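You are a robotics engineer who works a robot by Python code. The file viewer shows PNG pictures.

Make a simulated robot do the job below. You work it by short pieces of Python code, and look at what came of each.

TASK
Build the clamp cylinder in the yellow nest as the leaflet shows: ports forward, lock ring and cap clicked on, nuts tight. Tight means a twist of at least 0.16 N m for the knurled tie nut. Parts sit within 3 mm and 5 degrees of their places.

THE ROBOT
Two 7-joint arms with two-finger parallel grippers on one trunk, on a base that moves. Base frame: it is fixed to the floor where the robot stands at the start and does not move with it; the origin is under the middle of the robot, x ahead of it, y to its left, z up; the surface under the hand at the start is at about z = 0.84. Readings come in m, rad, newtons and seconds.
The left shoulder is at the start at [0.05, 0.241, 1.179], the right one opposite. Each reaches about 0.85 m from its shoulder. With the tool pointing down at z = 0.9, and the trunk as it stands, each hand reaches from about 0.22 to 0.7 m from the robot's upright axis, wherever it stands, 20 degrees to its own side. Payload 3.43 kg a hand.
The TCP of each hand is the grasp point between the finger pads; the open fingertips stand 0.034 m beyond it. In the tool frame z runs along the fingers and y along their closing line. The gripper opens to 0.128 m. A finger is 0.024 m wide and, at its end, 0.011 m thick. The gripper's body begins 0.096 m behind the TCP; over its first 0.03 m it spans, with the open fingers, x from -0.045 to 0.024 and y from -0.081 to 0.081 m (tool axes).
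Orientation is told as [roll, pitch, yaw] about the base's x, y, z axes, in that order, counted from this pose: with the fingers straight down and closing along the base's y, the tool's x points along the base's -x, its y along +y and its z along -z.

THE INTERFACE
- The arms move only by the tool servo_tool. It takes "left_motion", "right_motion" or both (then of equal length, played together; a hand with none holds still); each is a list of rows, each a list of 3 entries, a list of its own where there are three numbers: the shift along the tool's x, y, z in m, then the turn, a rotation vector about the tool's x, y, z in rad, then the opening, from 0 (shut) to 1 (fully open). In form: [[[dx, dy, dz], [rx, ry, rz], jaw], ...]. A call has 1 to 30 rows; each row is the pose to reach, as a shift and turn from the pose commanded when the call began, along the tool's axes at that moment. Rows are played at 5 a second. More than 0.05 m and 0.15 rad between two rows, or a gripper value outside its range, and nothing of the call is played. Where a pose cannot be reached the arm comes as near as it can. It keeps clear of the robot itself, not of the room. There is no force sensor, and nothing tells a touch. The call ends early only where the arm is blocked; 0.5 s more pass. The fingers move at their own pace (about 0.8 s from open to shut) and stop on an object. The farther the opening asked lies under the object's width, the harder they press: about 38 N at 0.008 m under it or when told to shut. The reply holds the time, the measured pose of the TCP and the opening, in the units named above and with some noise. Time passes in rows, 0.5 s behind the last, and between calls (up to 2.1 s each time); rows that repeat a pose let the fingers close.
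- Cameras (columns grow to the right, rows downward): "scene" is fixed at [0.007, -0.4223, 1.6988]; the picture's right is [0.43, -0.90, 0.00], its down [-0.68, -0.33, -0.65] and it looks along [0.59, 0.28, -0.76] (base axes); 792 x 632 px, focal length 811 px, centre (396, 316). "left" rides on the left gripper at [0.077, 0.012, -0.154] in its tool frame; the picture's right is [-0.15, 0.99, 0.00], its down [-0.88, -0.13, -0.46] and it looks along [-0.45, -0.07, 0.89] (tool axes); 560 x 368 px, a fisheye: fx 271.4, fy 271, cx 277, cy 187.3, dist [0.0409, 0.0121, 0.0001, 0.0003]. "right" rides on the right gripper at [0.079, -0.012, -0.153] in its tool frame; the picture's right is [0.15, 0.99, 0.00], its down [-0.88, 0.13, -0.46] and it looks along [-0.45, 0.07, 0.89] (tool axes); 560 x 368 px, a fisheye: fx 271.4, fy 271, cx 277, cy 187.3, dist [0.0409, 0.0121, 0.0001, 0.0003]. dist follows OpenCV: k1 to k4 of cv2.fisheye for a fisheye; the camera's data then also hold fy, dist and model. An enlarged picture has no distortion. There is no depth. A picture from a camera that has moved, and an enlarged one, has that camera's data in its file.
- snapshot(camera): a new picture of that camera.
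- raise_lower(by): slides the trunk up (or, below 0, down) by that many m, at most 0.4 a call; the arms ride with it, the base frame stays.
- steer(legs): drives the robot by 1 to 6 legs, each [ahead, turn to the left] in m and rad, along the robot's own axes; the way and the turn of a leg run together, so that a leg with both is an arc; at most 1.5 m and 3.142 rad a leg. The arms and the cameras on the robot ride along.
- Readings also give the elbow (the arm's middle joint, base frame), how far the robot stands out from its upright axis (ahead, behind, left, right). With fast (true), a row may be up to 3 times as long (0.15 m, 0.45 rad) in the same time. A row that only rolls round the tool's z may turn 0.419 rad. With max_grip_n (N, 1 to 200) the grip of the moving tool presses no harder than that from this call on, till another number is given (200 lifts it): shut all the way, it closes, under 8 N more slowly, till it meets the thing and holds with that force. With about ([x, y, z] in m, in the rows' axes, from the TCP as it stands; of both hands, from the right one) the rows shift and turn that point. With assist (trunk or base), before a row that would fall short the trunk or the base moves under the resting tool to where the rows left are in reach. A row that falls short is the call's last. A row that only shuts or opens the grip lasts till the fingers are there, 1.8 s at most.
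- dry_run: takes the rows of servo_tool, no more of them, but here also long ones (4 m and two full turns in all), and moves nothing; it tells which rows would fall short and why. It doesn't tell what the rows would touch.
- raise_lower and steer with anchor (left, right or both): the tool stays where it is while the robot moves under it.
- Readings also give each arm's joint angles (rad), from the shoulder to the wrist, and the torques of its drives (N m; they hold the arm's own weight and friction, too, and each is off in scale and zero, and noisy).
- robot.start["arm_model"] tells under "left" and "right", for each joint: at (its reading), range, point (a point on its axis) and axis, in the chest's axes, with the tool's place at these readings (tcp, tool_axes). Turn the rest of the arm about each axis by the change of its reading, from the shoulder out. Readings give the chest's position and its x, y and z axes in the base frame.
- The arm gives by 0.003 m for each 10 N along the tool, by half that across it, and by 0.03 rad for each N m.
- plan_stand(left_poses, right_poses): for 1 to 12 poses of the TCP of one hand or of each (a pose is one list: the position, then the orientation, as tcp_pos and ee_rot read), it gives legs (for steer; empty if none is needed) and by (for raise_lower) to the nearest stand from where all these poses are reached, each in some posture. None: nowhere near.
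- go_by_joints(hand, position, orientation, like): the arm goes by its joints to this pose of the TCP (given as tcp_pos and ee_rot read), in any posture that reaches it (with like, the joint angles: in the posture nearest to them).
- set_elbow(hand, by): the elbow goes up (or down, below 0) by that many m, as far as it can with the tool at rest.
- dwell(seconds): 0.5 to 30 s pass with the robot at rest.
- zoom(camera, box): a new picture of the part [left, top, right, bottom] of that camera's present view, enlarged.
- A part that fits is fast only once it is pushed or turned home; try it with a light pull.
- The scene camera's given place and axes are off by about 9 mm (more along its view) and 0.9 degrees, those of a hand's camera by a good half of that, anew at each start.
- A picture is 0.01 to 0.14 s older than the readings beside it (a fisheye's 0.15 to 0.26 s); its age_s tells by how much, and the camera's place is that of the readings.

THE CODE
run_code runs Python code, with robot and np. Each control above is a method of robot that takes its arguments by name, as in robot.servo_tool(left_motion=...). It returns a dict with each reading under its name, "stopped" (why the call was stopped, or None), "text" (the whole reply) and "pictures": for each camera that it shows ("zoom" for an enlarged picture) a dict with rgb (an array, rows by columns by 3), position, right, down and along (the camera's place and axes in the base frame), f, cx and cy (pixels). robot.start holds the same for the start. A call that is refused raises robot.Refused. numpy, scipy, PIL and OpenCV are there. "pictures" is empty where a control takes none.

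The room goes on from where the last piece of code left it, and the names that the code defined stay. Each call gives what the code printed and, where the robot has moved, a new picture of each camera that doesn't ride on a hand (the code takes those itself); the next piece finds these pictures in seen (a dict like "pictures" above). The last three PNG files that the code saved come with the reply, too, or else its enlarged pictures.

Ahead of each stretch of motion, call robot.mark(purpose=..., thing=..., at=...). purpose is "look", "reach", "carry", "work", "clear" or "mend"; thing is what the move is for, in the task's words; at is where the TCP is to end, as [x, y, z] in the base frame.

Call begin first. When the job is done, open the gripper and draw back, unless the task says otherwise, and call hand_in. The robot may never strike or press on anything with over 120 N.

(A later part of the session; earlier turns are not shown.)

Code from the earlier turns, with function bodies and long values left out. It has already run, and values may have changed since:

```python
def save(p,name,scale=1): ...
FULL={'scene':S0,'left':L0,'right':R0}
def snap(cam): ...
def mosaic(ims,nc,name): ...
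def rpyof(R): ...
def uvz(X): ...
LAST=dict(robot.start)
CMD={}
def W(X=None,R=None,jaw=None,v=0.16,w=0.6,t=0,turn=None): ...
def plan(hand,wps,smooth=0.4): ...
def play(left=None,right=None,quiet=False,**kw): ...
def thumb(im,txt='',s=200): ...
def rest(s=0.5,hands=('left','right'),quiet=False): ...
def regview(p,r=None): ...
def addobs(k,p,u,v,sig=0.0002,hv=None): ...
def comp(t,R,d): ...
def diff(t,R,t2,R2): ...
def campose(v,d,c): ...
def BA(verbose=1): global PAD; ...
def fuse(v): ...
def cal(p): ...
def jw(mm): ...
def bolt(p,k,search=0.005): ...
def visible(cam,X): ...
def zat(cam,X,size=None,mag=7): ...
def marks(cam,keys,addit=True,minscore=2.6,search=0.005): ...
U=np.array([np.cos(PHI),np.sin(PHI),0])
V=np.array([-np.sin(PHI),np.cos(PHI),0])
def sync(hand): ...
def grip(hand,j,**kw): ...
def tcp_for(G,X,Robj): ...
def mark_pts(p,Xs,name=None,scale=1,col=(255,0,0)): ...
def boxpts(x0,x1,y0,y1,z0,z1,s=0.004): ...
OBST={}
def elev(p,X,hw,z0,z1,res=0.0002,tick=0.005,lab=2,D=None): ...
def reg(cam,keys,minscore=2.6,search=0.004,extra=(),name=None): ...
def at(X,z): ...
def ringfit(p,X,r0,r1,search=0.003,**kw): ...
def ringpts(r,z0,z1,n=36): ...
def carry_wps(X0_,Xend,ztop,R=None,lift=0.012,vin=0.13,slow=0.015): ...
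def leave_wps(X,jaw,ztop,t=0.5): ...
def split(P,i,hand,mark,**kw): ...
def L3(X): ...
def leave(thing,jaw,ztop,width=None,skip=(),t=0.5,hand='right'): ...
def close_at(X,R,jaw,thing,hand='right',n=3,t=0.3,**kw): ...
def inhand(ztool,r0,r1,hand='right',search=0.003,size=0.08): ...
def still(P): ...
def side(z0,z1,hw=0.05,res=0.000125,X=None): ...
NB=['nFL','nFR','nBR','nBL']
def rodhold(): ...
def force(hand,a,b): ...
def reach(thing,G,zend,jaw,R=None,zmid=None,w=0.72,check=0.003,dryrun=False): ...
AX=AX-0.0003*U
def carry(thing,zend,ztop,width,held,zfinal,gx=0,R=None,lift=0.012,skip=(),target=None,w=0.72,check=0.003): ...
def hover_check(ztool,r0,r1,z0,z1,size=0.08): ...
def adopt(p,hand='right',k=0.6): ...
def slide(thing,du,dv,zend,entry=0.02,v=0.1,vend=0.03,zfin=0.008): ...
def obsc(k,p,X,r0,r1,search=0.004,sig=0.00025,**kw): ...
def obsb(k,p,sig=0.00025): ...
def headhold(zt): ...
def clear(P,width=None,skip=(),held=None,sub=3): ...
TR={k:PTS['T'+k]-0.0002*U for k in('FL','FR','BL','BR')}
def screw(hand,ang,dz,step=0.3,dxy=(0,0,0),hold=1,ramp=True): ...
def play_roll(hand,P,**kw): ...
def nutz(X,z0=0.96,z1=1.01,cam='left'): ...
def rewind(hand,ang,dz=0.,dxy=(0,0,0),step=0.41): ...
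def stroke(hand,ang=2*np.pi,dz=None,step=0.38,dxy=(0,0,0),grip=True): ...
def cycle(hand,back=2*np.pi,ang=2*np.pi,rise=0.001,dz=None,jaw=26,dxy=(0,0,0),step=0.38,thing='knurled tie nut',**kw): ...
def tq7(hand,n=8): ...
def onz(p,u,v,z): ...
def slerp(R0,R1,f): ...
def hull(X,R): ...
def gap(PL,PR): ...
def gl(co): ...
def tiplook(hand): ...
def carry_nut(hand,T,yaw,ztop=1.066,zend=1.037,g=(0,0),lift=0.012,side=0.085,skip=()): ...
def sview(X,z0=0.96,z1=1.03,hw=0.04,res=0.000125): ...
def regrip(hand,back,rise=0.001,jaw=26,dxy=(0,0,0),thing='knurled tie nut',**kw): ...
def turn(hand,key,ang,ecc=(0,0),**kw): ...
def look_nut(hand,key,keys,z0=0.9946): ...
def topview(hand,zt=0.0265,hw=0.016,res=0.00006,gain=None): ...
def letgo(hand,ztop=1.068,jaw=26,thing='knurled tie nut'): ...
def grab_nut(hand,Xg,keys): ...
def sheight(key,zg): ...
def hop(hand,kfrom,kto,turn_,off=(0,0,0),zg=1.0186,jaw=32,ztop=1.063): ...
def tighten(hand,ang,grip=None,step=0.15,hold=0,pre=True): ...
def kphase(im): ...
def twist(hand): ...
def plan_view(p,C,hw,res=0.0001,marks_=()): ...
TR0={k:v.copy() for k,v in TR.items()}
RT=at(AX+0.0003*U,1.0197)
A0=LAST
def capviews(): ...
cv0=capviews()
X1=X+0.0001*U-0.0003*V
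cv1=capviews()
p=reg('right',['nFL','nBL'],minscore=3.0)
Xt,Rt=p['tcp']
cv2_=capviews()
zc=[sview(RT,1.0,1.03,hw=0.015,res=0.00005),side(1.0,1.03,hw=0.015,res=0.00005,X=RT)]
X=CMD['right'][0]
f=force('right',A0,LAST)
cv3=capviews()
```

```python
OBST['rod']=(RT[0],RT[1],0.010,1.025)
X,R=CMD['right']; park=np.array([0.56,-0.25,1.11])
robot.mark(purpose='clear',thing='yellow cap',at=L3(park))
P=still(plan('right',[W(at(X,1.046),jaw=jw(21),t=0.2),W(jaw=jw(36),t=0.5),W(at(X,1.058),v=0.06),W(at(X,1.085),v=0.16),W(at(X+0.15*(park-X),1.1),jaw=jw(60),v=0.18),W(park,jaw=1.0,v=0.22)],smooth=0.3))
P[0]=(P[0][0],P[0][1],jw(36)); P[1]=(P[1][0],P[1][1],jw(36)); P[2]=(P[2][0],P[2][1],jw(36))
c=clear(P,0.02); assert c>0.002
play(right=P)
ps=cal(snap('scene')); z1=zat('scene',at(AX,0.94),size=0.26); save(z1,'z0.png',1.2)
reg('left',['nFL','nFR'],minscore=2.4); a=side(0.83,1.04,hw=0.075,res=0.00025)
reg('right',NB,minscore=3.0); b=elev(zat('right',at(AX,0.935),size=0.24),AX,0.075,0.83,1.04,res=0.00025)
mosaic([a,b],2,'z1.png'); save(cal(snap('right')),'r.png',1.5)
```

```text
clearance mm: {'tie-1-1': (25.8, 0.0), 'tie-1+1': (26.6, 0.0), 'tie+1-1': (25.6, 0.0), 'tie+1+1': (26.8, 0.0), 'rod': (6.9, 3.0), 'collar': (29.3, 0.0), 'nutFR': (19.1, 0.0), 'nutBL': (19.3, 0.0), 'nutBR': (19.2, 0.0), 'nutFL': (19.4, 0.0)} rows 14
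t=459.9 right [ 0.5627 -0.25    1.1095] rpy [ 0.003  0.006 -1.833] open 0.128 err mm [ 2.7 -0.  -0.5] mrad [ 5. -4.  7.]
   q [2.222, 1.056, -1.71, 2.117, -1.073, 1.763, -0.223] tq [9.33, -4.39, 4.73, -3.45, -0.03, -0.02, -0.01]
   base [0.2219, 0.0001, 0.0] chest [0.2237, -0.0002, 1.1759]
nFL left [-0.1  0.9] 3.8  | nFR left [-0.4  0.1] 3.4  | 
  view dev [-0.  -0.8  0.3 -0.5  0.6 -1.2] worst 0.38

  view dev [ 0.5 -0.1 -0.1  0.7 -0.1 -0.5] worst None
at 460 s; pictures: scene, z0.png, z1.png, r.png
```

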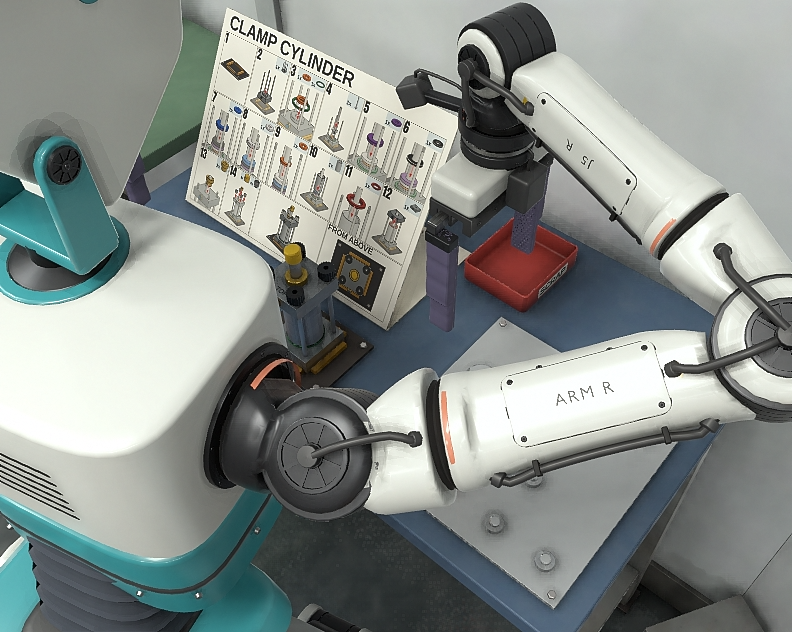

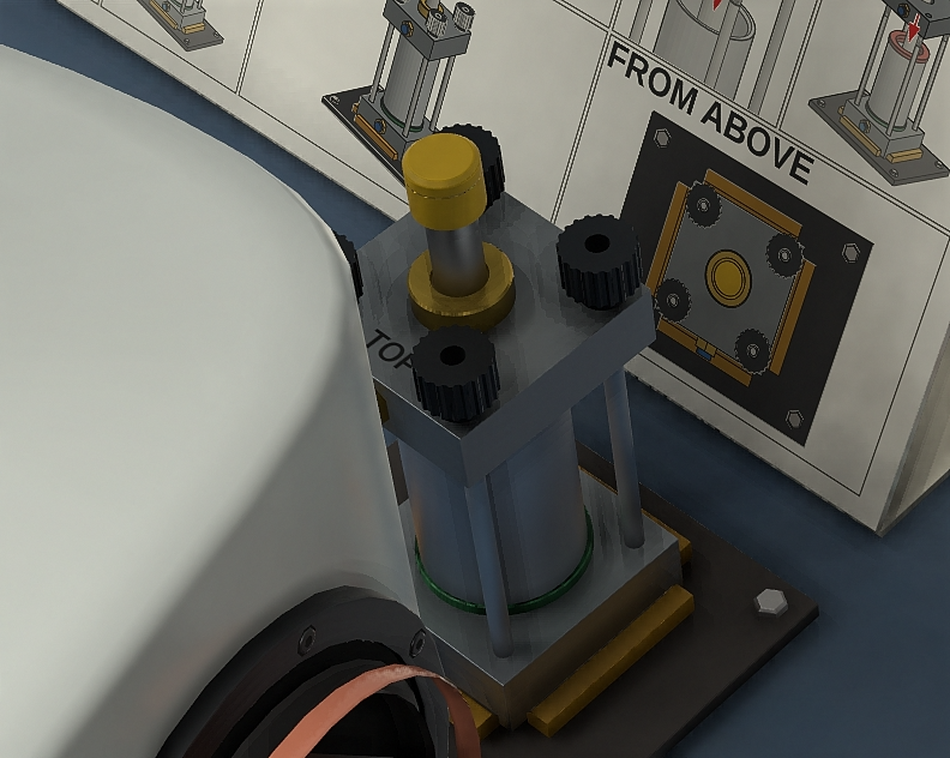

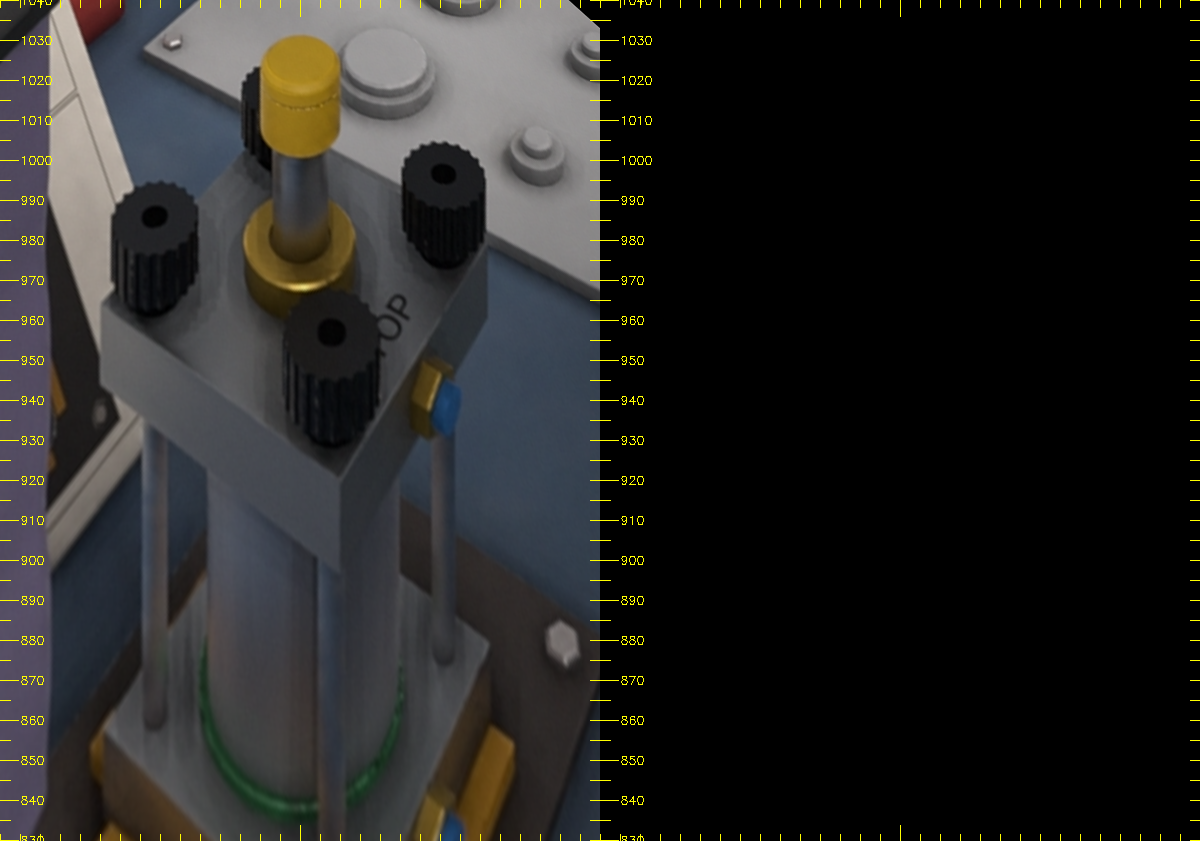

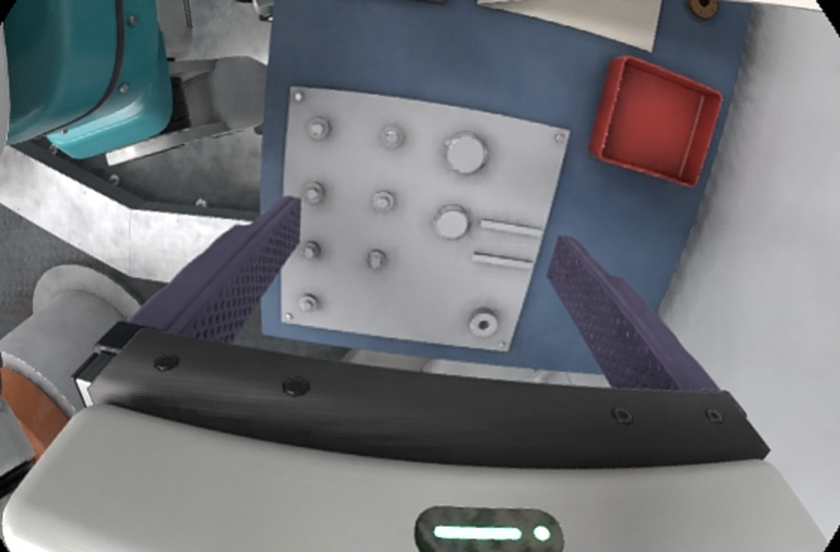

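```python
def tri(X0,r0,r1):
    L=[]
    for cam,sz in (('scene',0.1),('left',0.06)):
        z=zat(cam,X0,size=sz); Xs_,r_,s,im=ringfit(z,X0,r0,r1,search=0.002); d=Xs_-z['position']; L.append((z['position'],d/np.linalg.norm(d),s))
    A=sum(np.eye(3)-np.outer(d,d) for o,d,s in L); b=sum((np.eye(3)-np.outer(d,d))@o for o,d,s in L)
    return np.linalg.solve(A,b),[round(l[2],1) for l in L]
snap('scene'); reg('left',['nFL','nFR'],minscore=2.4)
for k_ in ('FR','BL'):
    X_,s_=tri(at(TR[k_],0.9904),0.003,0.0036); print(k_,np.round(uvz(X_-at(TR0[k_],0.9713))*1000,1),s_)
for k_,cam in (('FL','left'),('BR','scene')):
    X0=at(TR[k_],0.9904); z=zat(cam,X0,size=0.06 if cam=='left' else 0.1); Xs_,r_,s,im=ringfit(z,X0,0.003,0.0036,search=0.002); print(k_,'off at seat height',np.round(uvz(Xs_-X0)[:2]*1000,1),round(s,1))
X_,s_=tri(at(RT,1.0247),0.0082,0.0089); print('cap top',np.round(uvz(X_-at(AX,1.0197))*1000,1),s_)
z=robot.zoom(camera='scene',box=[185,150,325,262])['pictures']['zoom']; save(z,'z0.png',1.3)
s0=robot.start['pictures']['scene']['rgb']; mosaic([s0,FULL['scene']['rgb']],2,'z1.png')
```

```text
nFL left [0.1 0.4] 3.7  | nFR left [ 0.  -0.3] 3.2  | 
  view dev [-0.  -0.8  0.2 -0.4  0.6 -1. ] worst 0.35
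FR [-0.6 -0.2 19.6] [2.5, 2.5]
BL [ 1.5 -1.7 19.6] [1.3, 3.1]
FL off at seat height [-0.  -0.3] 2.6
BR off at seat height [ 0. -0.] 2.9
cap top [ 0.2 -0.3  5.5] [2.5, 2.5]
at 460 s; pictures: z0.png, z1.png
```

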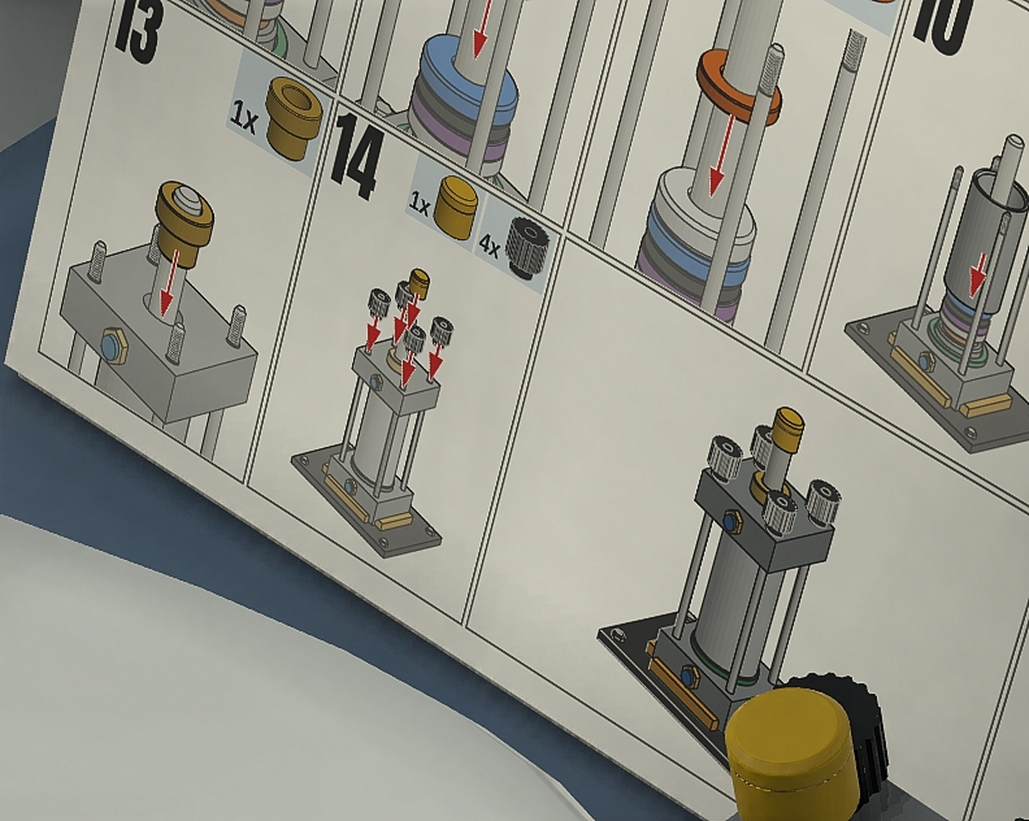

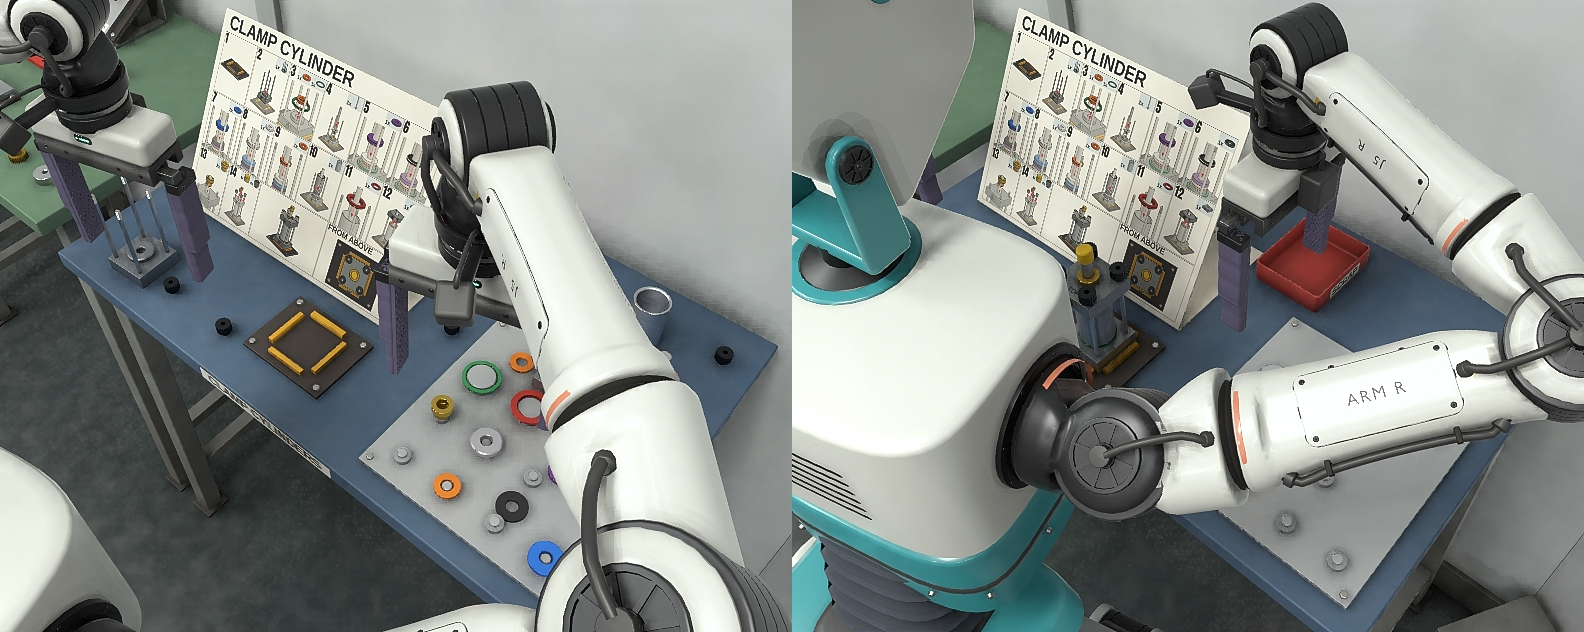

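Request:
hand_in()

```text
Handed in.
```

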